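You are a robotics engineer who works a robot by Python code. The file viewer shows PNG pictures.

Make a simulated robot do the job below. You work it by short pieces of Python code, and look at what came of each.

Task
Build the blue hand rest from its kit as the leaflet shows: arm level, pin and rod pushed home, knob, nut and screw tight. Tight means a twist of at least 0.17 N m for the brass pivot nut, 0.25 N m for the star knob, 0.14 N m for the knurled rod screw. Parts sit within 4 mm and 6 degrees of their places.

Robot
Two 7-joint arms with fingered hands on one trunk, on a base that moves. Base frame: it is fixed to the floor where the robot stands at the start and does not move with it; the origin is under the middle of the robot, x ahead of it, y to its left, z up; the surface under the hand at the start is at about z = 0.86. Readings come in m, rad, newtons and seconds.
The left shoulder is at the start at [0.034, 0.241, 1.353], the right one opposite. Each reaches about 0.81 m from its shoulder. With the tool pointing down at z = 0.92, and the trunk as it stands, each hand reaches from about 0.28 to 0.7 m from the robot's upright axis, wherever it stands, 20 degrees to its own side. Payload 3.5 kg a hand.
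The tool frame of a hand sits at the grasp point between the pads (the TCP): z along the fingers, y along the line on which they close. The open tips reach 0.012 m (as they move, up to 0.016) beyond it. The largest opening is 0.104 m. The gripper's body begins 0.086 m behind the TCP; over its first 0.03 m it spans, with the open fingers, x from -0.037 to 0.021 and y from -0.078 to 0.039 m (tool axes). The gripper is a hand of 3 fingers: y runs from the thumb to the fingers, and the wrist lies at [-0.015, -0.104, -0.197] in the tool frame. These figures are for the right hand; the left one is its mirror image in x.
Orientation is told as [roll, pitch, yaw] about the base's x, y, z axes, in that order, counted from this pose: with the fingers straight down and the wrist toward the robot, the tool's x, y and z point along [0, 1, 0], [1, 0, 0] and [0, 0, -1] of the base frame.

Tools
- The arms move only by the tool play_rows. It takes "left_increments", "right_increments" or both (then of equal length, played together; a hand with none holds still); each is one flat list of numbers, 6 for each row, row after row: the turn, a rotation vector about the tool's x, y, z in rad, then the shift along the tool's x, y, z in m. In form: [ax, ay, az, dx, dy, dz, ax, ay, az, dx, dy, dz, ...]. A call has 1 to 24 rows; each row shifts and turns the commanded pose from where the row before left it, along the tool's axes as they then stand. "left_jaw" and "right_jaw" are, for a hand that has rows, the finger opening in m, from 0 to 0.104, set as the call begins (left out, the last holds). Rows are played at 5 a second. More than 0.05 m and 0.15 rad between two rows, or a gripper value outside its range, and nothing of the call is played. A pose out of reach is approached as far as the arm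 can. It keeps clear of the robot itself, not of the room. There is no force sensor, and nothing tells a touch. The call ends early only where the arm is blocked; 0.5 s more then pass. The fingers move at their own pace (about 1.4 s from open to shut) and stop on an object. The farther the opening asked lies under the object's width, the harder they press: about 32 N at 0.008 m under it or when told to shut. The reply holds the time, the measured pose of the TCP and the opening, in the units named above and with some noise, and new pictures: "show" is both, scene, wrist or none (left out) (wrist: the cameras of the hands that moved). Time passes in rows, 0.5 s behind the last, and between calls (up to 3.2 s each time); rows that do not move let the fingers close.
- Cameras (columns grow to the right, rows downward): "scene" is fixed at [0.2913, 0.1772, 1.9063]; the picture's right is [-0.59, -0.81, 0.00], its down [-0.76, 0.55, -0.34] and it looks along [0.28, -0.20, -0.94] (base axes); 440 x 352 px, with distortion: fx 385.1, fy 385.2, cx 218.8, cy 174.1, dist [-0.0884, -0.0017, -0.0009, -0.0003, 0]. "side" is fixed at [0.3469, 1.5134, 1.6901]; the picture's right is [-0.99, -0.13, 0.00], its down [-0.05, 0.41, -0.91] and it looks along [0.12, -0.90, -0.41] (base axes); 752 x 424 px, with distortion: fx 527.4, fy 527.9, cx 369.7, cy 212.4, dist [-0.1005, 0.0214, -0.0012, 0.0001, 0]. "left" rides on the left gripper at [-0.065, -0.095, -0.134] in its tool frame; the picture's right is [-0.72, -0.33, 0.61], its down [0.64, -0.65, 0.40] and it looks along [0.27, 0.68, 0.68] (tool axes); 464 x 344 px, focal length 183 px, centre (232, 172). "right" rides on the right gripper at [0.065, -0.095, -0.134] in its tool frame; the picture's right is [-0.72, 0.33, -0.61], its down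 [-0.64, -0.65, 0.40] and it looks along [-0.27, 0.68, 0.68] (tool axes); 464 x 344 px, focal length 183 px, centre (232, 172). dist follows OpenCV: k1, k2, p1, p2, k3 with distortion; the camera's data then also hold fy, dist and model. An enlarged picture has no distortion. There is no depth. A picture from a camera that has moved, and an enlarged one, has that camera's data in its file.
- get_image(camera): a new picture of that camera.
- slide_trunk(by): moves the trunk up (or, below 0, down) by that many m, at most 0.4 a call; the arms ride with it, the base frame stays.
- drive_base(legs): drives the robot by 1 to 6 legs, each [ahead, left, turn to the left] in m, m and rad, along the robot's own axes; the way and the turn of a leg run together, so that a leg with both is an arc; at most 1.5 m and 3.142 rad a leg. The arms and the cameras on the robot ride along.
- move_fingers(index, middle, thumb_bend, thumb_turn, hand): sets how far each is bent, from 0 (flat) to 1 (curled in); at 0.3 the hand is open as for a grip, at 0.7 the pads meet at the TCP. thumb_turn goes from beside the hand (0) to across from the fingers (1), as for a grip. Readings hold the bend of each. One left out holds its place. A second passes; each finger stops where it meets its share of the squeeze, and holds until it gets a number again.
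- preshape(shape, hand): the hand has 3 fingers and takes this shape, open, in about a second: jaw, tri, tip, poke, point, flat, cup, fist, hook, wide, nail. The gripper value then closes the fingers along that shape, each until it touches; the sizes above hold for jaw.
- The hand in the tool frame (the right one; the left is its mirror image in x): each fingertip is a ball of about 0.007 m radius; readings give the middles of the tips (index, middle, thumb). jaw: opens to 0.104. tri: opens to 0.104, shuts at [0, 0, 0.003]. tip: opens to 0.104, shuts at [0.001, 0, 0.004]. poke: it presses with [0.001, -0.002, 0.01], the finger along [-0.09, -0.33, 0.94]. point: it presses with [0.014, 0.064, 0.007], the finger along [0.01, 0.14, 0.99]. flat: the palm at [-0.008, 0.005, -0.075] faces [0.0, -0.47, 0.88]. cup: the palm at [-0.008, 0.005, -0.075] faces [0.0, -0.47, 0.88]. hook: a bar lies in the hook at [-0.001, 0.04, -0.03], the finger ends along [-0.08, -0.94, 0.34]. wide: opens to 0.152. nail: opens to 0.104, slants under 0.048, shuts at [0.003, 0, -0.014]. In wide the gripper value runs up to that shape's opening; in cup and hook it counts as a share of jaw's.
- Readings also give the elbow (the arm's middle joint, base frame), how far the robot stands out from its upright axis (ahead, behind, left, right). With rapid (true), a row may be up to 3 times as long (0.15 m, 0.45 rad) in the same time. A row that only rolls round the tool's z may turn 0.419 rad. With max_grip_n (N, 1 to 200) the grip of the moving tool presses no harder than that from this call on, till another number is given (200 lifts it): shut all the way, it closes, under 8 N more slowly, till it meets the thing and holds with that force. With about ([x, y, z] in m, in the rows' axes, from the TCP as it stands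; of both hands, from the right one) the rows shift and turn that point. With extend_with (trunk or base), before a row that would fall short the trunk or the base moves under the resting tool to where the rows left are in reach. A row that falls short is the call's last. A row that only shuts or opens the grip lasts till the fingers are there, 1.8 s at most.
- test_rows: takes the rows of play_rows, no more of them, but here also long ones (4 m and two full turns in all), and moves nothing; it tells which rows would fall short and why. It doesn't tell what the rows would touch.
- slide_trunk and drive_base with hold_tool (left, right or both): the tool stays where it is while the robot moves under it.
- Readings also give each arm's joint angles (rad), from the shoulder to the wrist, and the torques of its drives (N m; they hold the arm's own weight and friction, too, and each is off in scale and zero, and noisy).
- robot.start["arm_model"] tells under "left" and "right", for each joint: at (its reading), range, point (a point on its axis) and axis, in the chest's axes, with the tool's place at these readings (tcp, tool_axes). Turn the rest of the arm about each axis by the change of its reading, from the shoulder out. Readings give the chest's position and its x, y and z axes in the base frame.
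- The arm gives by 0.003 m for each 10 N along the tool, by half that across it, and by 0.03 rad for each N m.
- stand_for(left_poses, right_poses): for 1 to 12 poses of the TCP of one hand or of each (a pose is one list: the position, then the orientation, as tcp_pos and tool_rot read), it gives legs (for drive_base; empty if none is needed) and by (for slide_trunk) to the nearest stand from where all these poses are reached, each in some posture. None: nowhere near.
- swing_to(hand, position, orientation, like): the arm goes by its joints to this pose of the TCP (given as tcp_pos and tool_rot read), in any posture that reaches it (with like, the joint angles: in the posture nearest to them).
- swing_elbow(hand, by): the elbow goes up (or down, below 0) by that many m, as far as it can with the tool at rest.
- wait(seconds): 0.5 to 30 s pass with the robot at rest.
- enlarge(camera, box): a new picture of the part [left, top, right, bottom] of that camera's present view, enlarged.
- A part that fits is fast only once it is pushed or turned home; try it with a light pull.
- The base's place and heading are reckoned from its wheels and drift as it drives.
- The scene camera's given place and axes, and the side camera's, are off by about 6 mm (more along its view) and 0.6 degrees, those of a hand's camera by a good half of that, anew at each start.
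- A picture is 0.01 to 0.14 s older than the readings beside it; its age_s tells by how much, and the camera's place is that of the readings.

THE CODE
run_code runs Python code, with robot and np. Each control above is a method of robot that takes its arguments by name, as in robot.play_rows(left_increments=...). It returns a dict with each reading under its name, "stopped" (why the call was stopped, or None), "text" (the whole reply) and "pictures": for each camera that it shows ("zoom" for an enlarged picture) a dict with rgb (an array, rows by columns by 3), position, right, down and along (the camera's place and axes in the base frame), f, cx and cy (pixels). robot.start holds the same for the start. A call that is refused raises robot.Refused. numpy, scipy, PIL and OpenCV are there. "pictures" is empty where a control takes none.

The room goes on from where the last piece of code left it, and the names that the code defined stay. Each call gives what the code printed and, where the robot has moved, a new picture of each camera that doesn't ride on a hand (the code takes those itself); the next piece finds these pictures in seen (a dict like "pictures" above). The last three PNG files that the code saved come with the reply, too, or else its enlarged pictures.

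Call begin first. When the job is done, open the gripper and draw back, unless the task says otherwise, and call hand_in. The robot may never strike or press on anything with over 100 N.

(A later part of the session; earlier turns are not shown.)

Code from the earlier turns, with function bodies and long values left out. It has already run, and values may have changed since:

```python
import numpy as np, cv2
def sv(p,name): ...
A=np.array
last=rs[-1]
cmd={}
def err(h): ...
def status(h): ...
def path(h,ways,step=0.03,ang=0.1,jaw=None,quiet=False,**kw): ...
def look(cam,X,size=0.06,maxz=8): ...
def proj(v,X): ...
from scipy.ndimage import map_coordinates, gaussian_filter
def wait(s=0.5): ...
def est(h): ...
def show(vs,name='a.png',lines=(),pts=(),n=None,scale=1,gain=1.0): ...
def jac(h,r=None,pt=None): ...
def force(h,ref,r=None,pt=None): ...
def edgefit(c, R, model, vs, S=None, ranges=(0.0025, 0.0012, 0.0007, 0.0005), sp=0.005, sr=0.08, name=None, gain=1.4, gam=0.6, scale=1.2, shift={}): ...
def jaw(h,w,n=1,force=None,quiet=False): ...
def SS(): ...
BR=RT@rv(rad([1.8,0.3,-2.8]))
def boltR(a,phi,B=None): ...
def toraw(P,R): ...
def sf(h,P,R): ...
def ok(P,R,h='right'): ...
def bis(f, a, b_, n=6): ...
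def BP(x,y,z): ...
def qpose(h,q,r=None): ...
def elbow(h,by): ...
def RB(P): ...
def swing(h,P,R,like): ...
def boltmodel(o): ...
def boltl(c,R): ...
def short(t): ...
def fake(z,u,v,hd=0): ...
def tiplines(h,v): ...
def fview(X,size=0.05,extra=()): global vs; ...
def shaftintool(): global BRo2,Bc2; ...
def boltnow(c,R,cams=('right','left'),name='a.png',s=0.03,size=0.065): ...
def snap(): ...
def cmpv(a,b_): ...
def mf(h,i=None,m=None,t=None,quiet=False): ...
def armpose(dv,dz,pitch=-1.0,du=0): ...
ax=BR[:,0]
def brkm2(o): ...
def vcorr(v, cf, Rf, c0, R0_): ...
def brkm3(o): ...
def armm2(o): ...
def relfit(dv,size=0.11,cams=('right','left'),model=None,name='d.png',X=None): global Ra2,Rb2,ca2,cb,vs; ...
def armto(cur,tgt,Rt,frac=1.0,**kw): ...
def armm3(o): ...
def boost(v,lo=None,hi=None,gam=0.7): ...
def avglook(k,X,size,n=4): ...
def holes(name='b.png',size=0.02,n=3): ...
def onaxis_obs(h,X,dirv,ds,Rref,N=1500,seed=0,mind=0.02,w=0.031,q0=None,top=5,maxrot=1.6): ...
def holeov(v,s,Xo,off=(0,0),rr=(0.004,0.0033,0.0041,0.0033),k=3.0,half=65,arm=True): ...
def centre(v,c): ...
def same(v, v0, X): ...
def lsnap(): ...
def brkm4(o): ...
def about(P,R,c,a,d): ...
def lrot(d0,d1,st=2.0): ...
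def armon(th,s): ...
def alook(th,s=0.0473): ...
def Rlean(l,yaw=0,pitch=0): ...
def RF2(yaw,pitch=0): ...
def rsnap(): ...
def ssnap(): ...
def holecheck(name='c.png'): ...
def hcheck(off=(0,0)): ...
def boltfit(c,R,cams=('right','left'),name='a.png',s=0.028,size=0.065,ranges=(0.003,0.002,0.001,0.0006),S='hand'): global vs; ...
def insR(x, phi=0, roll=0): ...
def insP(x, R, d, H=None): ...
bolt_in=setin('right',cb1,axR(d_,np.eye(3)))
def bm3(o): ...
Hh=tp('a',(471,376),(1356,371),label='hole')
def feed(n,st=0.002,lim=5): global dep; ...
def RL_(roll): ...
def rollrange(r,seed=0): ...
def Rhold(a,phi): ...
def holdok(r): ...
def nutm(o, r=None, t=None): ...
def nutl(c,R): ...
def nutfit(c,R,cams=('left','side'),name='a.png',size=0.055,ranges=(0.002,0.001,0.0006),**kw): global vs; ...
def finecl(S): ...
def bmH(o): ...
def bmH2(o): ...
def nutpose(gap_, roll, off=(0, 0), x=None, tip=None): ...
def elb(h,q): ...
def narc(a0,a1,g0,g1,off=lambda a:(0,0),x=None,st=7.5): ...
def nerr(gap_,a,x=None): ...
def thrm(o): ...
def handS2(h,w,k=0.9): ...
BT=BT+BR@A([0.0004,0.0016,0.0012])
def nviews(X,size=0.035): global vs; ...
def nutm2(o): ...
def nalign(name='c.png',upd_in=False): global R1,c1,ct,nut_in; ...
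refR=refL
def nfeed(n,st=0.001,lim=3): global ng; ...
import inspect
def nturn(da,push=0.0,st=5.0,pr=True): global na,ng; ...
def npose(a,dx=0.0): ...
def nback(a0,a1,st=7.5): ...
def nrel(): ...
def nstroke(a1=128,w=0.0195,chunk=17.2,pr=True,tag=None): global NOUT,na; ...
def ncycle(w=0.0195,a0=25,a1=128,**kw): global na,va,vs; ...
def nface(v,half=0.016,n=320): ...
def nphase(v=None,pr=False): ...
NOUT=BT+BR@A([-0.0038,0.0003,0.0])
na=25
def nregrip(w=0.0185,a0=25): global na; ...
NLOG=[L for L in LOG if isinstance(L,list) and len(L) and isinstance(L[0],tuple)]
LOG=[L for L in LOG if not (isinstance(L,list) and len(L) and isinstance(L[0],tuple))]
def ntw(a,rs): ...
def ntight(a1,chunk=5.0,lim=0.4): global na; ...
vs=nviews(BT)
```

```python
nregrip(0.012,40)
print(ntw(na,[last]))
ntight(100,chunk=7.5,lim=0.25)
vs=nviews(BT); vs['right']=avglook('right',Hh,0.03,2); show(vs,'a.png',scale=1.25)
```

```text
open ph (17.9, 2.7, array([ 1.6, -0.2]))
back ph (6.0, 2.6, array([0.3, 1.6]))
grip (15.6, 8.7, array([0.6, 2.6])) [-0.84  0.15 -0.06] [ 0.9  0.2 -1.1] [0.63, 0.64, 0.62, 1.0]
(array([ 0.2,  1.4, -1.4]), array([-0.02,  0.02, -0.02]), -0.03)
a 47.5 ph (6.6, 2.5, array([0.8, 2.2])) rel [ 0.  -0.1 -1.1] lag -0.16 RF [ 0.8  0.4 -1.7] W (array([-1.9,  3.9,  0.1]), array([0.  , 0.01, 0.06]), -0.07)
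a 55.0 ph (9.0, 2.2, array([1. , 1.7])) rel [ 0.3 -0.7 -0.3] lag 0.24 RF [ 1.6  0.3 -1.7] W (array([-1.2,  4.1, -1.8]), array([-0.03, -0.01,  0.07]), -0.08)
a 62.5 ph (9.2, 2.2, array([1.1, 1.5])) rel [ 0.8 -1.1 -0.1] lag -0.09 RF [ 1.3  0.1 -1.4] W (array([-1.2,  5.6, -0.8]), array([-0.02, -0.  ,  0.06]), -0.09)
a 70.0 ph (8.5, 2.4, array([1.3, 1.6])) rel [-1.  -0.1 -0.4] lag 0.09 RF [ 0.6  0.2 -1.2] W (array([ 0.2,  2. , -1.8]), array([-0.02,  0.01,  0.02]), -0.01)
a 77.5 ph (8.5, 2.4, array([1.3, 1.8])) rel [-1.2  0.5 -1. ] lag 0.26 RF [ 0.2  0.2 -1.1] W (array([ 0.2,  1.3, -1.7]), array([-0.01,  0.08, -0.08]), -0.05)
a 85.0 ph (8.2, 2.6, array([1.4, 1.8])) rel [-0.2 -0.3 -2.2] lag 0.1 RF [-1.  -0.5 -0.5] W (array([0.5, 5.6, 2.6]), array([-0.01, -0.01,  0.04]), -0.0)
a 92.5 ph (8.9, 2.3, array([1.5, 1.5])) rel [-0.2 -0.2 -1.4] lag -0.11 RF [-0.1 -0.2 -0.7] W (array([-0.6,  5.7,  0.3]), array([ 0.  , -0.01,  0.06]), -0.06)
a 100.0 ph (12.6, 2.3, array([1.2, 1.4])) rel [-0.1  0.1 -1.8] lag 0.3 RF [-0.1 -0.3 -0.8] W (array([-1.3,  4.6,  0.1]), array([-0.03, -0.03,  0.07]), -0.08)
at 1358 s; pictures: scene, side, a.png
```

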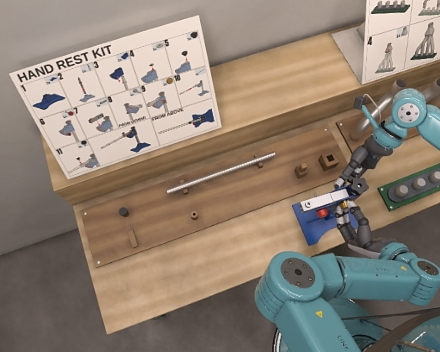

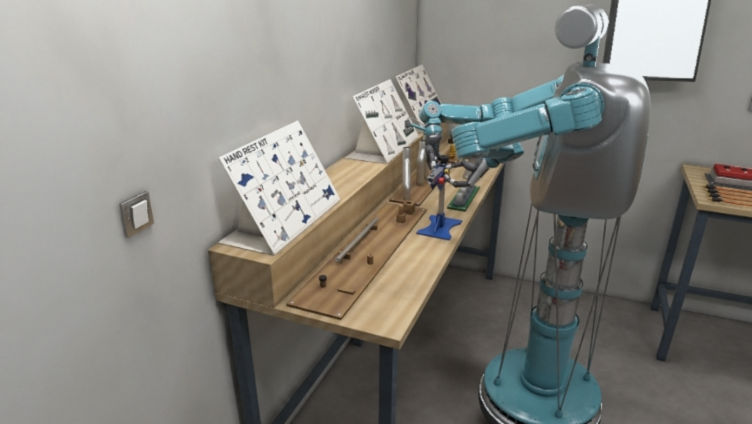

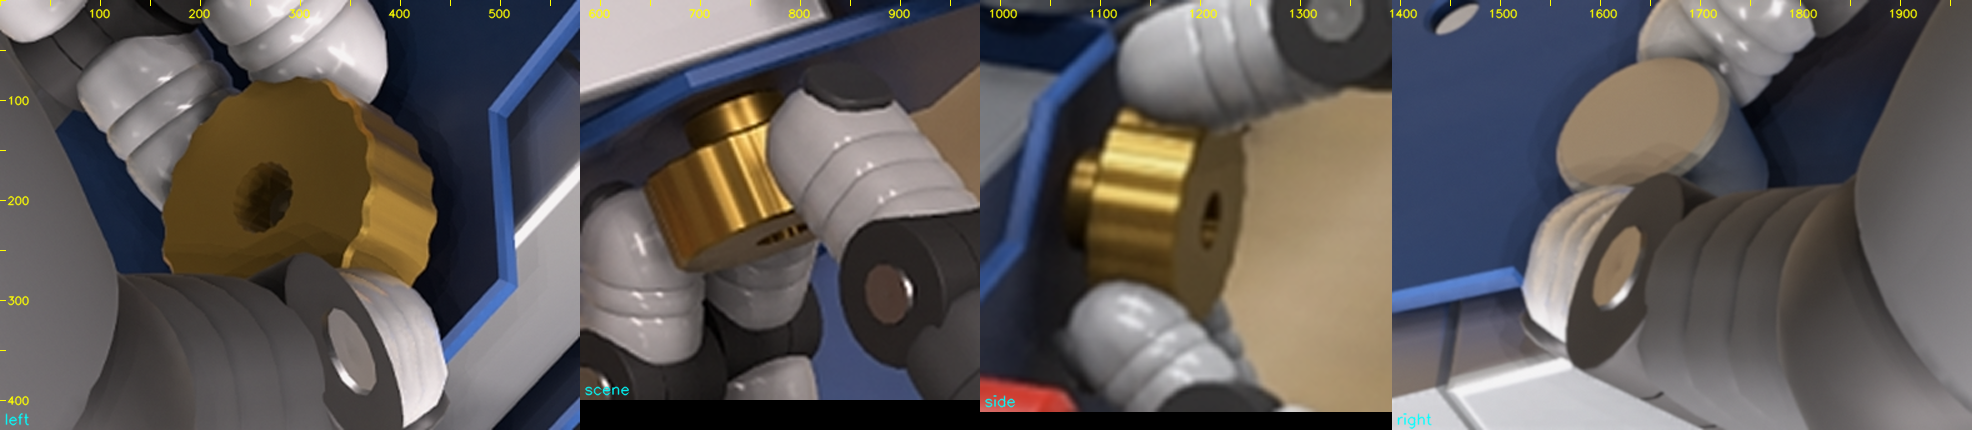

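```python
jaw('left',0.032,n=4,quiet=True)
path('left',[npose(na,-0.001)],quiet=True)
path('left',[npose(a,-0.001) for a in (108,116,124,130)],ang=0.149,quiet=True); na=130
print(nphase(),nrel().round(1),force('right',refR).round(1))
vs=nviews(BT)
c1,R1=edgefit(NOUT,RL_(0),nutm2,{k:vs[k] for k in ('scene','side')},handS2('left',0.034),ranges=(0.0012,0.0006,0.0004),sp=0.002,sr=0.005,name='c.png',scale=1.7)
print('nut outer face rel BT',(BR.T@(c1-BT)*1000).round(2),'axis',(BR.T@R1[:,2]).round(3))
def tight(k,X,half=0.012,n=6,sc=4):
    v=avglook(k,X,0.02,n); uv=proj(v,X); h=int(half*v['f']/np.linalg.norm(X-v['o'])); x0,y0=int(uv[0])-h,int(uv[1])-h
    im=v['rgb'][max(0,y0):y0+2*h,max(0,x0):x0+2*h]; return cv2.resize((255*(im/255.)**0.55).astype(np.uint8),(600,600),interpolation=cv2.INTER_CUBIC)
sv(np.concatenate([tight('scene',BT+ax*0.011),tight('side',BT+ax*0.011),tight('right',Hh,0.016)],1),'d.png')
```

```text
(19.5, 2.1, array([ 0.9, -2.1])) [ 1.1 -1.2  1.2] [ 0.2  0.2 -0.6]
nut outer face rel BT [-3.68  1.1   0.57] axis [ 1.    -0.014 -0.016]
at 1362 s; pictures: scene, side, c.png, d.png
```

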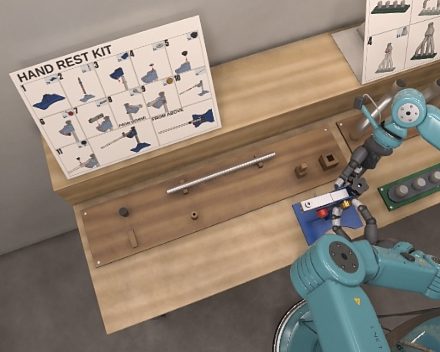

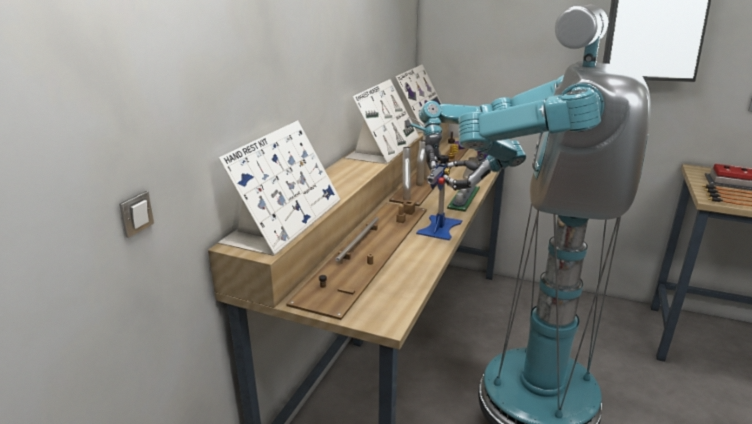

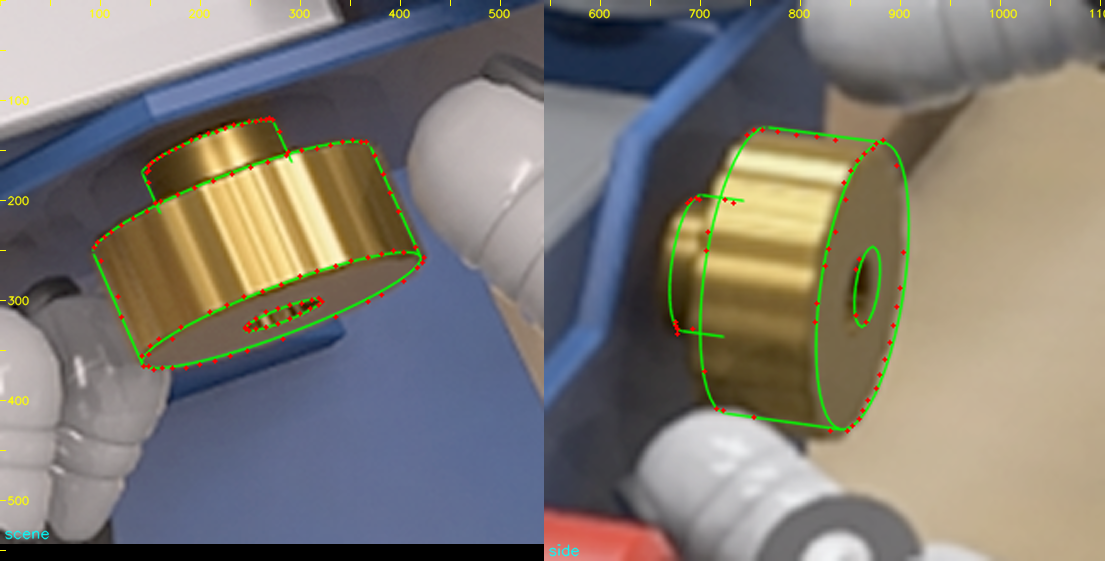

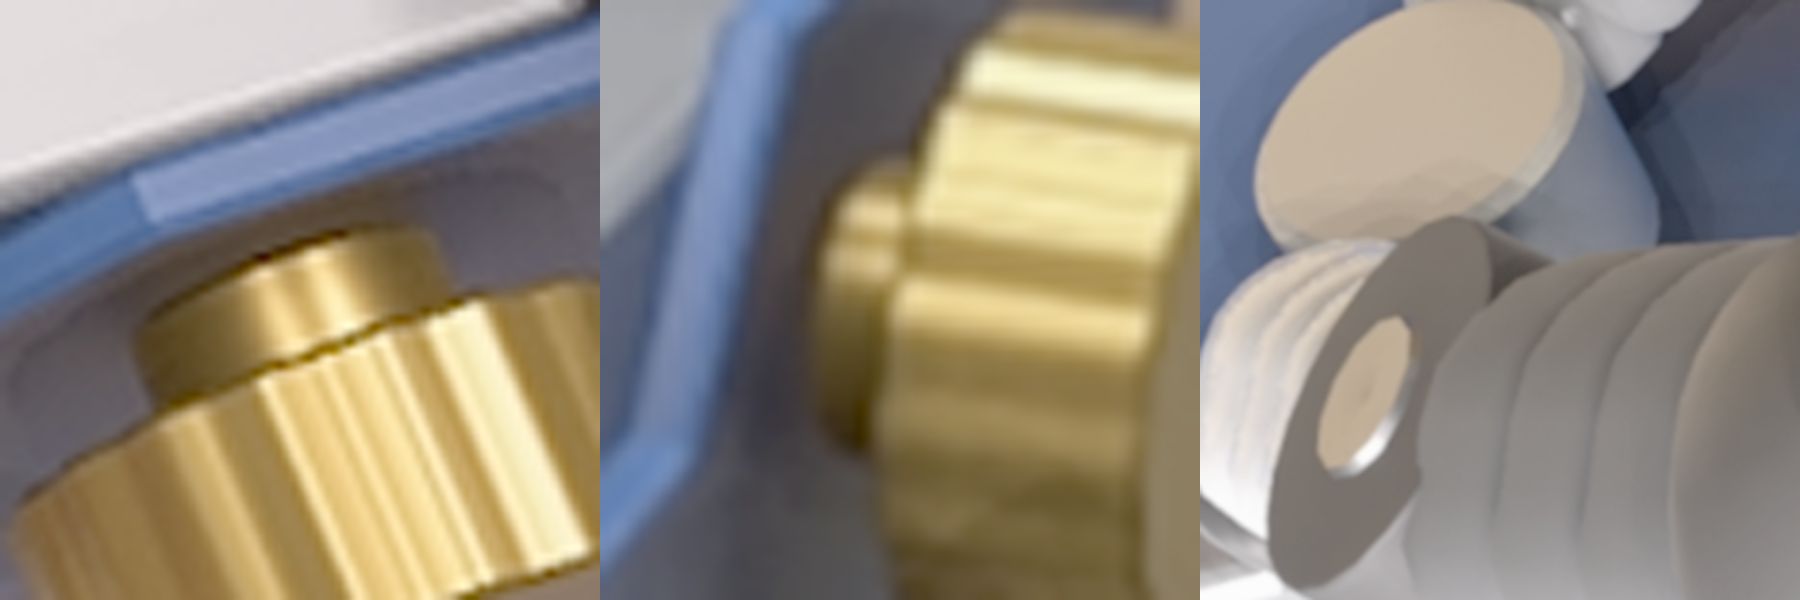

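```python
NOUT=BT+BR@A([-0.0040,0.0005,0.0002])
def ntight(a1,chunk=5.0,lim=0.4):
    global na
    out=[]; n=int(np.ceil((a1-na)/chunk-1e-6))
    for a in np.linspace(na,a1,n+1)[1:]:
        P0,Q0=cmd['left']; P,Q=est('left'); d=npose(na)[0]-P; d=d*0.35 if np.linalg.norm(d)>0.0009 else d*0
        path('left',[about(P0+d*t,Q0,NOUT,ax,(a-na)*t) for t in (0.5,1)],ang=0.149,quiet=True); na=a
        e=err('left'); out.append((a,last)); tw=ntw(a,[last])
        print('a',round(a,1),'ph',nphase(),'rel',nrel().round(1),'lag',(BR.T@e[1])[0].round(2),'RF',force('right',refR).round(1),'W',tw)
        if tw[1][2]>lim: break
    NLOG.append(out)
nregrip(0.013,40)
print(ntw(na,[last]))
ntight(130,chunk=7.5,lim=0.25)
vs=nviews(BT); vs['right']=avglook('right',Hh,0.03,2); show(vs,'a.png',scale=1.25)
```

```text
open ph (19.6, 2.4, array([ 0.7, -2. ]))
back ph (8.3, 2.7, array([1., 1.]))
grip (9.8, 2.1, array([1.3, 0.8])) [-1.01 -0.03 -0.07] [ 0.6  0.2 -0.9] [0.63, 0.63, 0.63, 1.0]
(array([ 0.2,  0.4, -0.9]), array([-0.02,  0.02, -0.03]), -0.02)
a 47.5 ph (8.9, 2.0, array([1.3, 0.7])) rel [ 1.1  0.1 -0.6] lag -0.0 RF [ 0.6  0.4 -1.1] W (array([ 0.2,  0.6, -1.2]), array([-0.01,  0.01,  0.04]), 0.04)
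a 55.0 ph (10.9, 2.0, array([1.5, 0.6])) rel [ 1.1 -0.2 -0.4] lag 0.12 RF [ 1.1 -0.1 -0.8] W (array([ 0.6,  1.7, -1.8]), array([0.  , 0.03, 0.05]), 0.06)
a 62.5 ph (11.8, 2.0, array([1.5, 0.6])) rel [ 0.8  0.1 -0.3] lag -0.34 RF [ 0.5  0.2 -0.8] W (array([ 0.9,  1.1, -0.9]), array([ 0.  ,  0.01, -0.09]), -0.06)
a 70.0 ph (9.3, 1.9, array([1.6, 0.7])) rel [ 0.1 -0.5 -0.3] lag -0.27 RF [ 0.8  0.2 -1. ] W (array([ 1.3,  1.2, -1.8]), array([ 0.  ,  0.01, -0.09]), -0.05)
a 77.5 ph (9.4, 1.8, array([1.7, 0.6])) rel [0.3 0.6 0.1] lag -0.44 RF [ 1.8  0.4 -1.6] W (array([ 0.9,  1.8, -2.6]), array([-0.01,  0.04,  0.01]), 0.03)
a 85.0 ph (10.7, 1.7, array([1.8, 0.6])) rel [ 1.   0.4 -0.2] lag -0.31 RF [ 0.9  0.1 -1.1] W (array([ 1. ,  1.5, -1.8]), array([-0.02,  0.02, -0.04]), -0.02)
a 92.5 ph (11.7, 1.8, array([2. , 0.3])) rel [1.1 0.3 0.1] lag 0.0 RF [ 0.8  0.1 -0.9] W (array([ 1. ,  2.4, -1.4]), array([ 0.02,  0.  , -0.04]), -0.03)
a 100.0 ph (12.1, 1.6, array([2.3, 0.1])) rel [ 1.3 -0.2 -0.2] lag -0.33 RF [ 0.8  0.1 -1.2] W (array([ 1.6,  4.7, -1.3]), array([-0.03,  0.01,  0.02]), 0.02)
a 107.5 ph (11.1, 1.4, array([1.9, 0.1])) rel [-0.6  0.4  0.6] lag 0.24 RF [ 0.8  0.  -1.1] W (array([ 2.6,  3.7, -0.5]), array([-0.04,  0.05,  0.01]), 0.11)
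a 115.0 ph (11.3, 1.6, array([ 1.9, -0. ])) rel [-0.3  0.4  0.5] lag -0.15 RF [ 1.  -0.1 -1.2] W (array([ 3.3,  4.5, -1.5]), array([0.01, 0.01, 0.07]), 0.15)
a 122.5 ph (11.3, 1.6, array([ 1.6, -0.2])) rel [-0.6 -0.   0.6] lag -0.09 RF [ 0.9  0.  -1. ] W (array([ 5.4,  5.7, -1. ]), array([-0.04,  0.  ,  0.04]), 0.2)
a 130.0 ph (11.2, 1.6, array([ 1.5, -0.2])) rel [0.1 0.1 0.6] lag -0.14 RF [ 0.8  0.3 -1.2] W (array([ 6. ,  5. , -0.2]), array([-0.04,  0.  ,  0.07]), 0.27)
at 1380 s; pictures: scene, side, a.png
```

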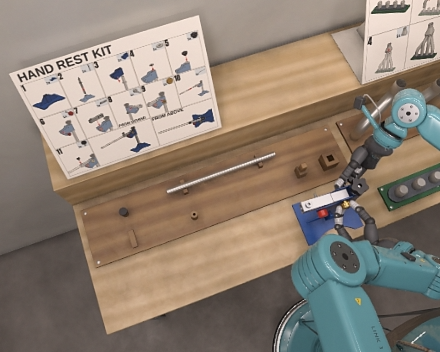

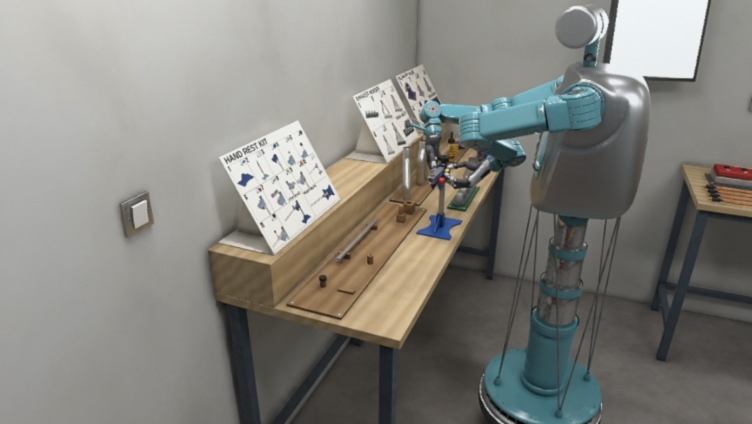

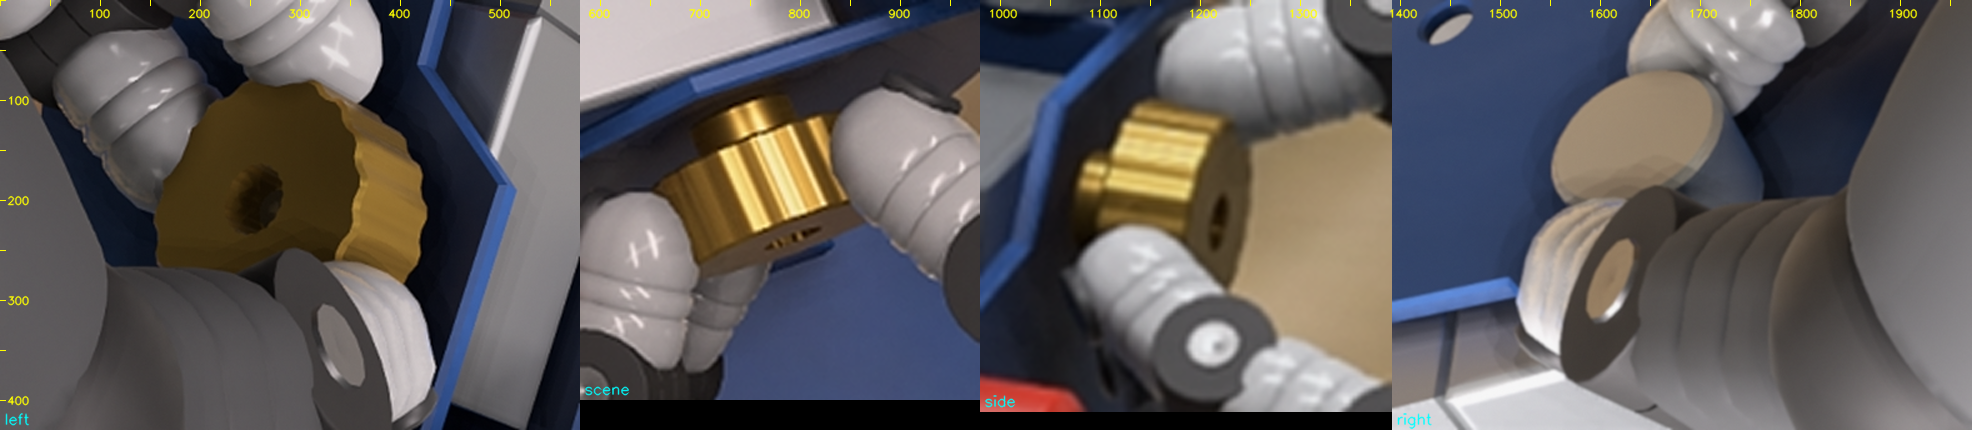

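```python
jaw('left',0.032,n=4,quiet=True)
Jr=jac('right',last,Hh+ax*0.005); print('J right (bracket axes)\n',np.c_[Jr[:,:3]@BR,Jr[:,3:]@BR].round(3))
t0=A(refR['right_joint torques'])
for L in NLOG:
    d=A([A(r['right_joint torques'])-t0 for a,r in L]); print(round(L[0][0]),round(L[-1][0]),len(L),d.mean(0).round(2),'bend',np.mean([r['right_bend'] for a,r in L],0).round(3))
op=[r for r,c in LOG if r['left_width']>0.03 and r['clock']>1237]
d=A([A(r['right_joint torques'])-t0 for r in op]); print('open',len(op),d.mean(0).round(2),d.std(0).round(2))
print(last['right_bend'],last['right_width'],(A(last['right_fingertips'])*1000).round(1).tolist())
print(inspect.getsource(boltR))
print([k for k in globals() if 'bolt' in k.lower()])
```

```text
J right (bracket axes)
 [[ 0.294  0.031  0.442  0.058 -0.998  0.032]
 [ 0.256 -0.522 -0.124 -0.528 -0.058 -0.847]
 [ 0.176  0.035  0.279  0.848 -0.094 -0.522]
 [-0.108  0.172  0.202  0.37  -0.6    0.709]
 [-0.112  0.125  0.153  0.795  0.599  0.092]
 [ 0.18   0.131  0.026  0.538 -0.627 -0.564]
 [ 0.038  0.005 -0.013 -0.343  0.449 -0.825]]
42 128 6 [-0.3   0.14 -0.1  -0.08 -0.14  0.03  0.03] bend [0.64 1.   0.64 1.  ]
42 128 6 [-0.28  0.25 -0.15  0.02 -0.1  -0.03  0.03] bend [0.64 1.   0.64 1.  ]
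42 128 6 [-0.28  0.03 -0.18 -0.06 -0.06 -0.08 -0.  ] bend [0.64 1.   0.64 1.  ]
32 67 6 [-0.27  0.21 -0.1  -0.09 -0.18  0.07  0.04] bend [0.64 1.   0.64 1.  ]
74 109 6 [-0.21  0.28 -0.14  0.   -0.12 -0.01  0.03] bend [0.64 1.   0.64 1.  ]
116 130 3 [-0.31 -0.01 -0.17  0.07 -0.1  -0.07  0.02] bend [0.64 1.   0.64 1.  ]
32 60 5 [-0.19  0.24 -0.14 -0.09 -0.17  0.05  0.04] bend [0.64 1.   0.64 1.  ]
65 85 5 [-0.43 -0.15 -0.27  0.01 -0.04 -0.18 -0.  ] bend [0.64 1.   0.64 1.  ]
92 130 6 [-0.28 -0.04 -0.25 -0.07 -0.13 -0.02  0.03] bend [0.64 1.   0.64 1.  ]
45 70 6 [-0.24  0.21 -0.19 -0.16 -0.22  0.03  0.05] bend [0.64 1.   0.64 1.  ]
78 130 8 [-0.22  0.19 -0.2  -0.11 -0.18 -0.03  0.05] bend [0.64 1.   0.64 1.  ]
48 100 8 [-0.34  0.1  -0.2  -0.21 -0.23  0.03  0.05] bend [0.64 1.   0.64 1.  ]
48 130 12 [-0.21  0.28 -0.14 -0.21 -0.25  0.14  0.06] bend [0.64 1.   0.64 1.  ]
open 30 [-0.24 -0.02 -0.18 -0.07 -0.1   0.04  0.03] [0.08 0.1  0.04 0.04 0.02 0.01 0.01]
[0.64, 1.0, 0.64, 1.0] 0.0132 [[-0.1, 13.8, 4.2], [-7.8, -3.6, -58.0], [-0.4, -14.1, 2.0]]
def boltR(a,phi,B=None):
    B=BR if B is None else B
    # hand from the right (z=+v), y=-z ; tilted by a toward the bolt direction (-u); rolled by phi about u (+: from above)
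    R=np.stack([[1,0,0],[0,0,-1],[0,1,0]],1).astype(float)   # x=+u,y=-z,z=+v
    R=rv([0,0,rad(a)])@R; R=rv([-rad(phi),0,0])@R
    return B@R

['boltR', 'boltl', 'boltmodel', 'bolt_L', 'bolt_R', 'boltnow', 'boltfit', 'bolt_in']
at 1381 s; pictures: scene, side
```

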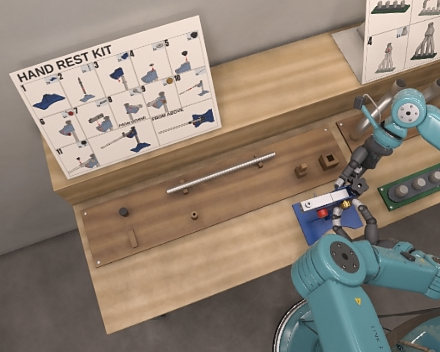

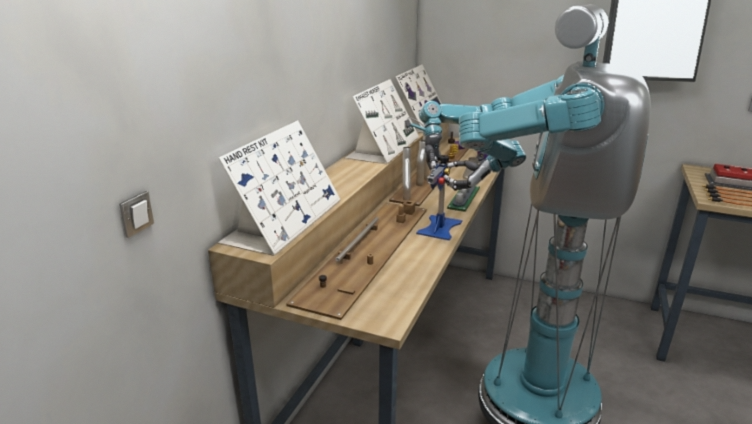

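```python
r=robot.enlarge(camera='scene',box=[45,85,225,180]); im=r['pictures']['zoom']['rgb']; print(im.shape)
a=robot.enlarge(camera='scene',box=[80,80,160,144])['pictures']['zoom']['rgb']
b=robot.enlarge(camera='scene',box=[140,65,220,129])['pictures']['zoom']['rgb']
sv(cv2.resize(np.concatenate([a,b],1),None,fx=2,fy=2,interpolation=cv2.INTER_CUBIC),'a.png')
```

```text
(351, 440, 3)
at 1381 s; pictures: a.png
```

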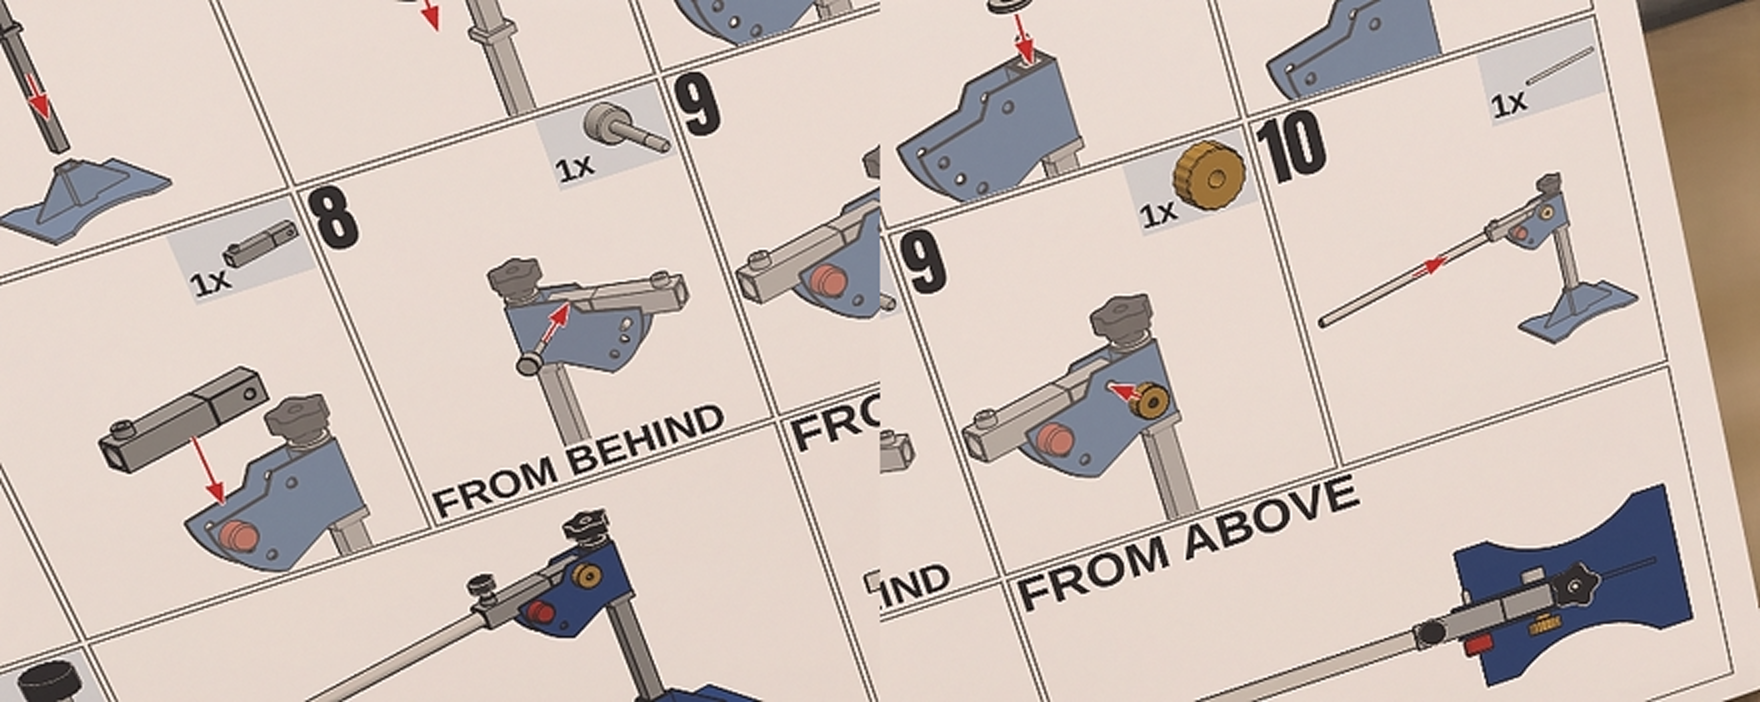

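```python
T0=np.mean([A(r['right_joint torques']) for r in op],0); SR=A([0.08,0.1,0.04,0.04,0.02,0.012,0.01])
def rtw(rs):
    d=np.mean([A(r['right_joint torques']) for r in rs],0)-T0; J=jac('right',rs[-1],Hh+ax*0.005); Jt=np.c_[J[:,:3]@BR,J[:,3:]@BR]; s=SR/np.sqrt(len(rs))
    x=np.linalg.lstsq(np.r_[Jt/s[:,None],np.diag([1/10]*3+[1/1.0,1/0.03,1/0.03])],np.r_[d/s,np.zeros(6)],rcond=None)[0]; return x[:3].round(1),x[3:].round(3)
for L in NLOG: print(round(L[0][0]),round(L[-1][0]),rtw([r for a,r in L]),[float(rtw([r])[1][0].round(2)) for a,r in L])
```

```text
42 128 (array([-0.1, -0.3,  0.1]), array([ 0.026, -0.029, -0.032])) [0.04, 0.09, 0.01, -0.01, -0.04, 0.0]
42 128 (array([-0.5, -0.5,  0.3]), array([ 0.011, -0.072, -0.065])) [0.11, -0.02, -0.07, -0.05, -0.01, 0.0]
42 128 (array([-0.4, -0.4,  0.2]), array([0.026, 0.005, 0.008])) [0.07, -0.06, 0.05, 0.11, 0.05, -0.04]
32 67 (array([ 0.1, -0.3,  0. ]), array([ 0.008, -0.045, -0.04 ])) [0.07, -0.06, 0.02, -0.02, -0.03, 0.01]
74 109 (array([-0.4, -0.5,  0.3]), array([-0.006, -0.067, -0.057])) [0.13, -0.14, -0.01, -0.01, -0.05, -0.05]
116 130 (array([-0.5, -0.2,  0.4]), array([-0.059, -0.04 , -0.017])) [-0.05, -0.07, -0.07]
32 60 (array([ 0.1, -0.3,  0.1]), array([-0.012, -0.033, -0.022])) [0.05, -0.01, -0.09, -0.08, 0.05]
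65 85 (array([-0.9, -0.3,  0.3]), array([-0.033, -0.   ,  0.007])) [-0.03, -0.04, -0.05, -0.03, -0.01]
92 130 (array([-0.1, -0. ,  0. ]), array([-0.05 , -0.006,  0.012])) [-0.05, 0.02, 0.06, -0.04, -0.05, -0.22]
45 70 (array([ 0.2, -0.3, -0.1]), array([-0.037, -0.017, -0.009])) [-0.04, -0.06, 0.0, -0.08, 0.02, -0.08]
78 130 (array([-0.1, -0.4,  0.1]), array([-0.049, -0.017, -0.011])) [-0.05, -0.05, 0.0, -0.04, -0.02, -0.18, 0.02, -0.09]
48 100 (array([ 0.3, -0.2, -0.3]), array([-0.031,  0.012,  0.015])) [0.09, -0.1, -0.07, 0.03, -0.04, -0.15, -0.0, 0.03]
48 130 (array([ 0.6, -0.2, -0.3]), array([ 0.004, -0.028, -0.023])) [0.07, 0.09, -0.0, 0.02, -0.12, 0.03, -0.07, -0.08, 0.11, -0.08, 0.01, -0.01]
at 1381 s; pictures: none, as the robot has not moved
```

```python
print((bolt_in[0]*1000).round(1),bolt_in[1].round(2))
P,Q=est('right'); print('head base in tool',(Q.T@(Hh-P)*1000).round(1),(Q.T@ax).round(2))
v0=avglook('right',Hh,0.03,2); s0=avglook('side',Hh,0.02,2)
mf('right',i=0.67,t=0.67); print(rtw([last]))
v1=avglook('right',Hh,0.03,2)
mf('right',i=0.70,t=0.70); print(rtw([last]))
v2=avglook('right',Hh,0.03,2); s1=avglook('side',Hh,0.02,2)
show(dict(a=v0,b=v1,c=v2),'a.png',scale=1.3); show(dict(a=s0,b=s1),'b.png',scale=1.2)
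```

```text
[5.8 0.9 2.2] [[-0.29 -0.41 -0.87]
 [ 0.84 -0.54 -0.03]
 [-0.46 -0.74  0.5 ]]
head base in tool [-6.6 -0.5  6.7] [ 0.9  -0.   -0.43]
right cmd off record by mm [-1.  -0.8 -1.9] deg [ 0.18  0.01 -0.01]
right {'index': 0.67, 'thumb_bend': 0.67} -> fingers 0.0198 [0.6, 1.0, 0.59, 1.0] [[5.4, 18.2, 5.3], [-7.8, -3.6, -58.0], [-0.4, -14.6, -0.7]]
(array([-0.7, -0.2,  1.3]), array([-0.099, -0.045, -0.049]))
right cmd off record by mm [0.5 0.4 0.8] deg [-0.17 -0.01  0.01]
right {'index': 0.7, 'thumb_bend': 0.7} -> fingers 0.0111 [0.64, 1.0, 0.7, 1.0] [[8.8, 13.1, 5.2], [-7.8, -3.6, -58.0], [0.0, -11.3, 4.9]]
(array([-2.5, -0.4, -3.7]), array([-0.108, -0.037, -0.049]))
at 1384 s; pictures: scene, side, a.png, b.png
```

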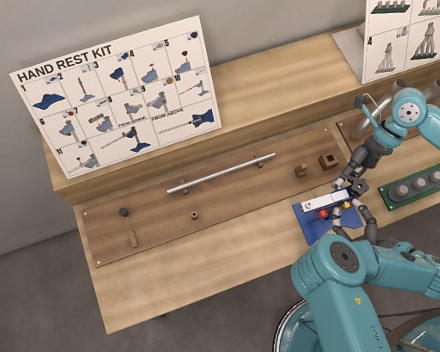

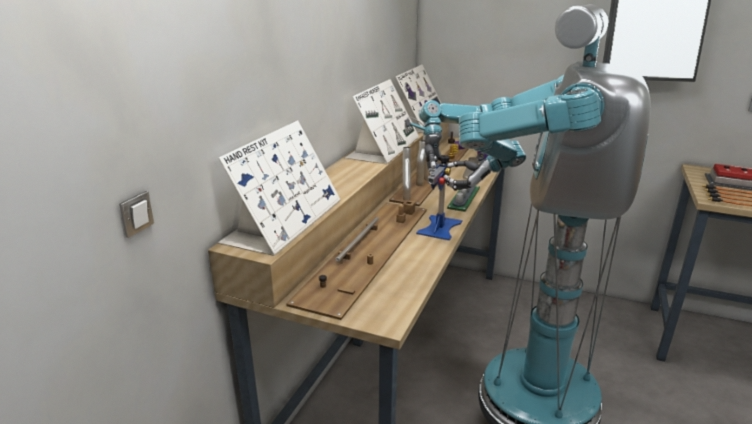

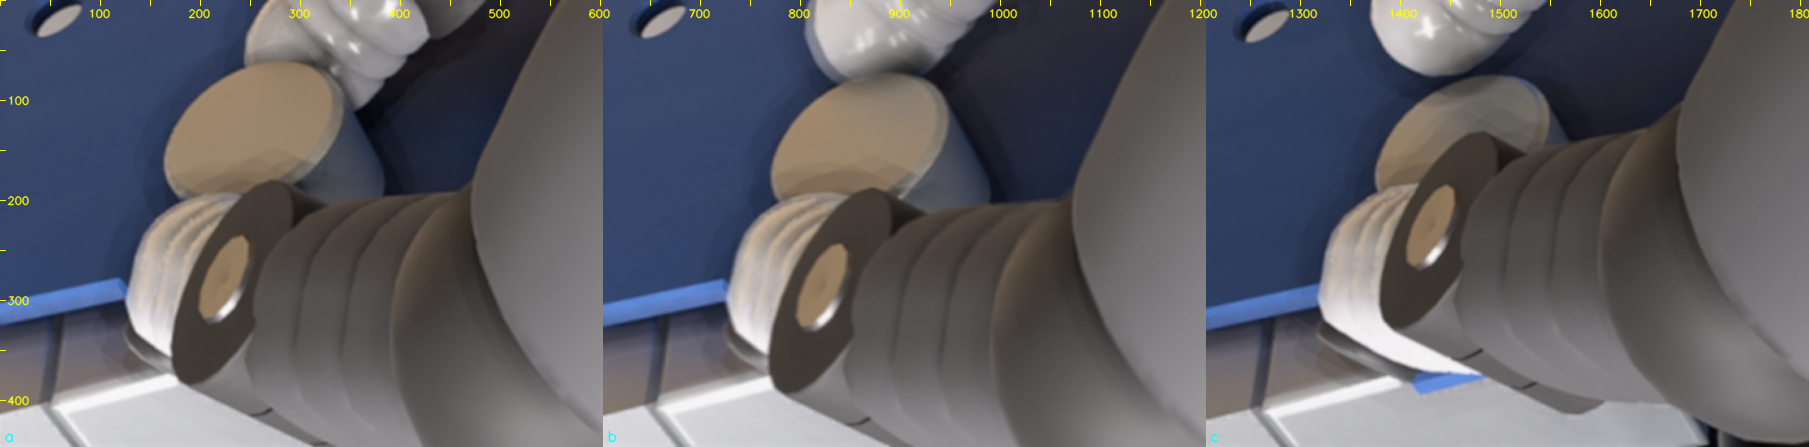

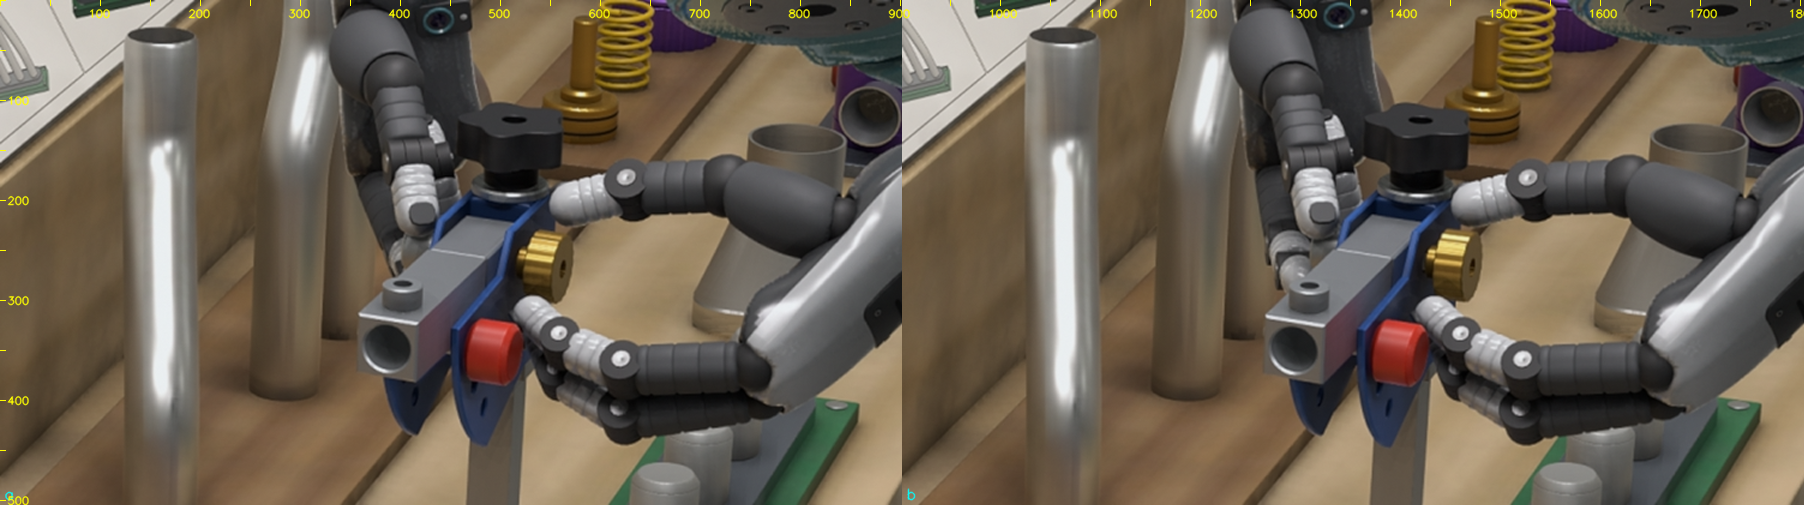

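```python
mf('right',i=0.56,t=0.57); print(rtw([last]))
jaw('right',0.032,n=5); wait(0.5); print(rtw([last]),last['right_shape'],(A(last['right_fingertips'])*1000).round(1).tolist()); status('right')
v2=avglook('right',Hh,0.03,2); s1=avglook('side',Hh,0.02,2); sc=avglook('scene',Hh,0.035,2)
show(dict(a=v2,b=s1,c=sc),'a.png',scale=1.15)
P,Q=est('right'); print('head base in tool',(Q.T@(Hh-P)*1000).round(1),(Q.T@ax).round(2))
```

```text
right cmd off record by mm [0.9 0.2 0.9] deg [-0.    0.01  0.02]
right {'index': 0.56, 'thumb_bend': 0.57} -> fingers 0.0377 [0.56, 1.0, 0.55, 1.0] [[5.8, 25.5, 4.3], [-7.8, -3.6, -58.0], [-2.7, -27.4, 3.2]]
(array([0.2, 0.8, 3.4]), array([-0.044,  0.004,  0.036]))
right tip w 0.0297 tips [[-0.3, 22.6, 3.9], [-9.1, -4.2, -47.1], [0.2, -23.4, 3.1]] [0.57, 0.93, 0.58, 1.0]
(array([0.1, 0.3, 3.4]), array([0.037, 0.003, 0.001])) tip [[-0.3, 22.6, 3.9], [-9.1, -4.2, -47.1], [0.2, -23.4, 3.1]]
right t 1387.8 p [ 0.3556 -0.2173  1.0802] rpy [ -26.6   69.6 -109.5] err mm [-1.8 -0.8  0. ] deg [-0.19  0.04 -0.02] w 0.0297 q [ 1.04  0.13 -0.87  0.97  1.39 -1.65  1.91]
head base in tool [-7.4 -2.2  7. ] [ 0.91 -0.   -0.42]
at 1388 s; pictures: scene, side, a.png
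```

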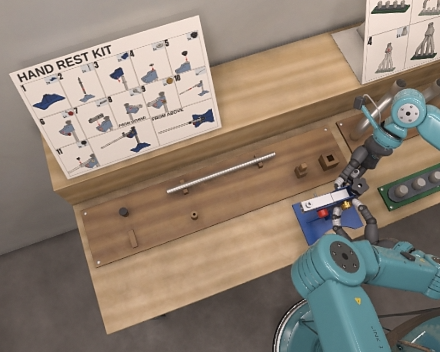

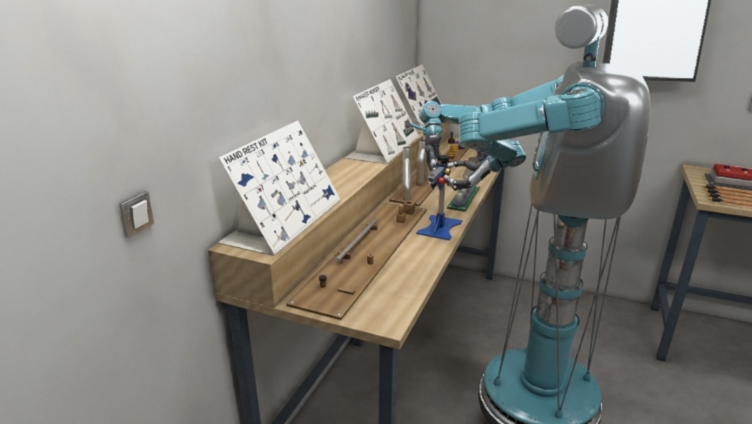

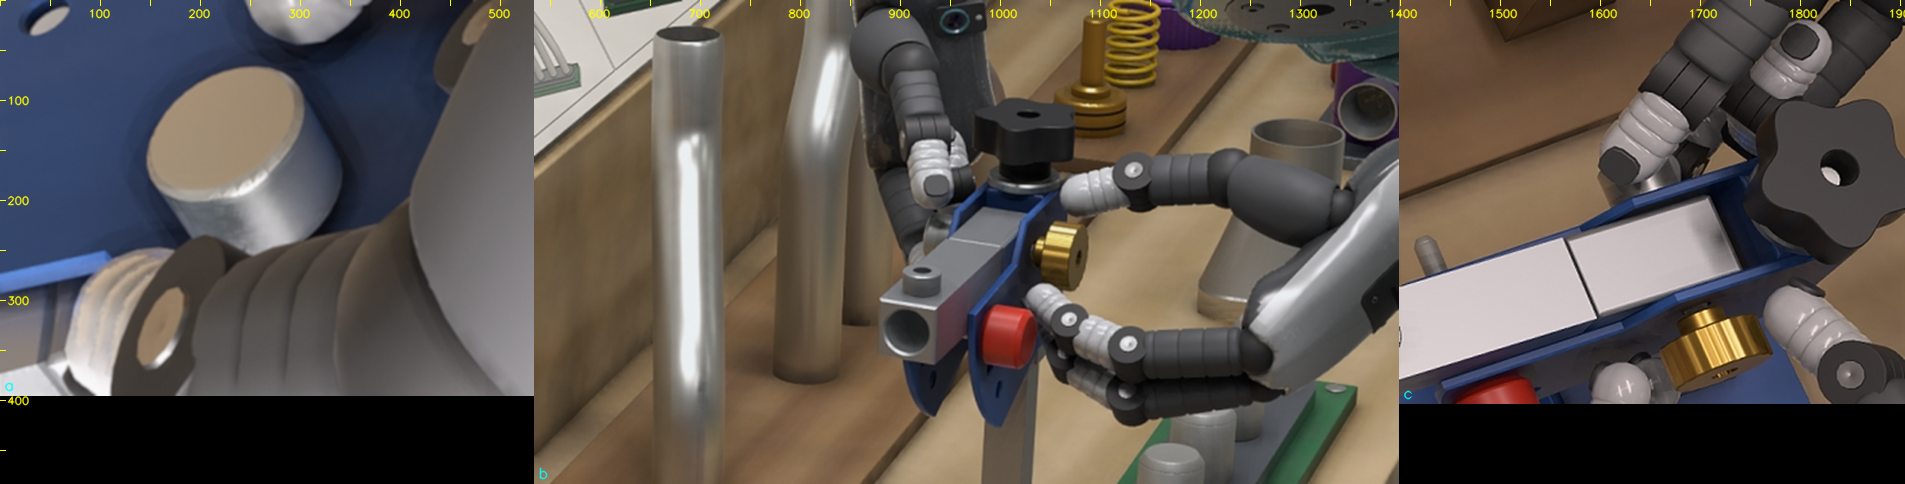

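```python
def hview(n=4):
    v=avglook('right',Hh+ax*0.007,0.016,n); return v
h0=hview(6); im=h0['rgb']; print(im.shape)
g=cv2.cvtColor(im,cv2.COLOR_RGB2GRAY).astype(np.float32); hp=g-gaussian_filter(g,5); hp=np.clip(128+hp*10,0,255).astype(np.uint8)
sv(cv2.resize(np.concatenate([im,np.stack([hp]*3,2)],1),None,fx=2,fy=2,interpolation=cv2.INTER_CUBIC),'a.png')
```

```text
(344, 464, 3)
at 1388 s; pictures: a.png
```

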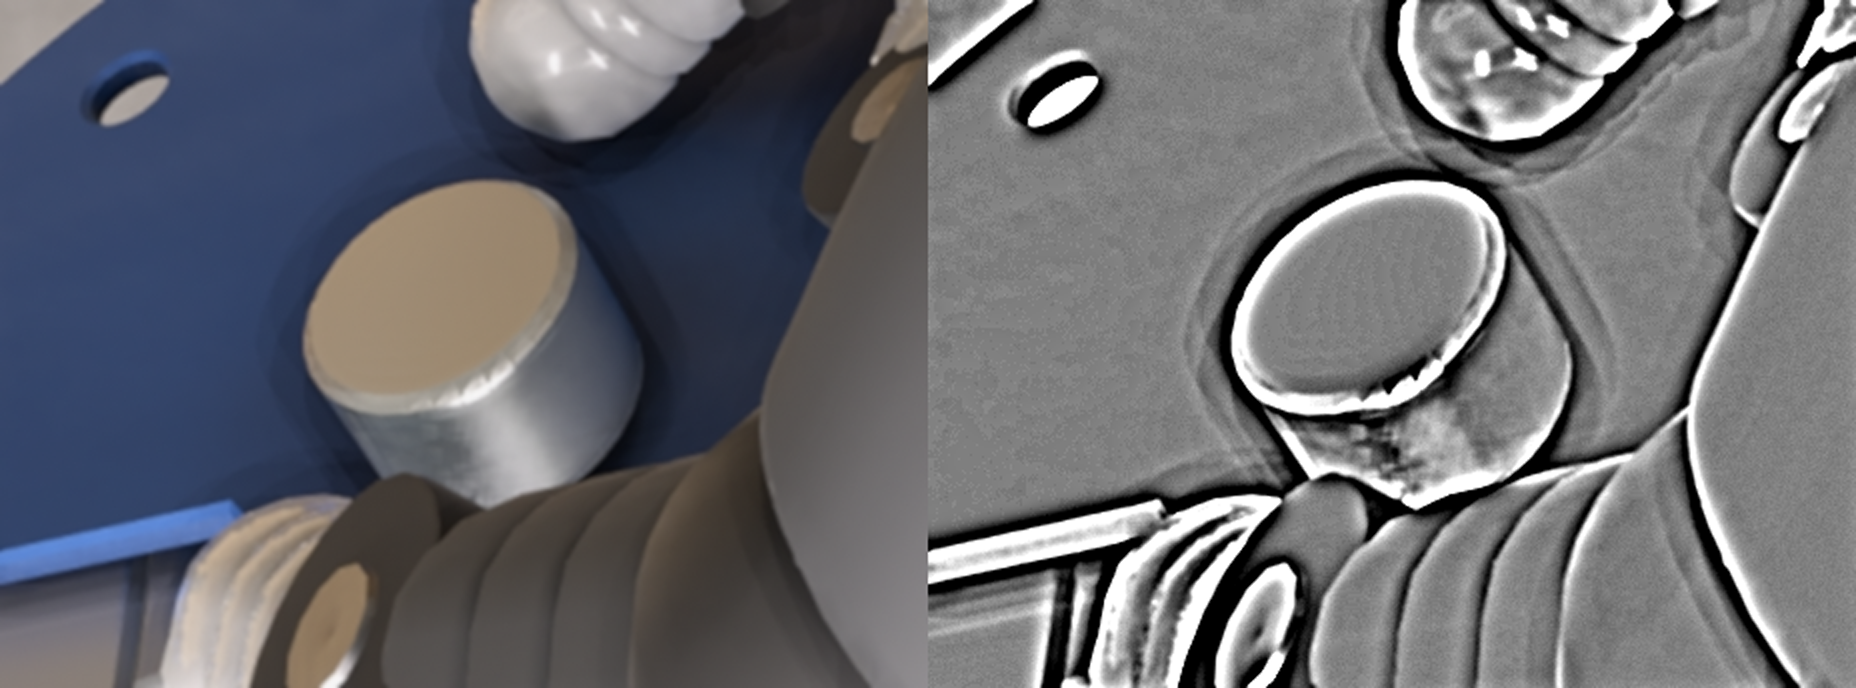

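```python
def hface(n=10):
    L=[look('right',Hh+ax*0.013,0.012) for i in range(n)]; v=dict(L[0]); v['rgb']=np.mean([l['rgb'] for l in L],0).astype(np.float32)
    g_=np.linspace(-0.011,0.011,300); X=Hh+ax*0.013+g_[None,:,None]*BR[:,1]-g_[:,None,None]*BR[:,2]
    uv=proj(v,X.reshape(-1,3)).reshape(300,300,2).astype(np.float32); im=cv2.remap(v['rgb'],uv[...,0],uv[...,1],cv2.INTER_CUBIC)
    g=im.mean(2); hp=gaussian_filter(g,1.2)-gaussian_filter(g,5)
    return np.concatenate([np.clip(im,0,255).astype(np.uint8),np.stack([np.clip(128+hp*120,0,255).astype(np.uint8)]*3,2)],1)
f0=hface(); sv(cv2.resize(f0,None,fx=2,fy=2),'a.png')
```

```text
at 1388 s; pictures: a.png
```

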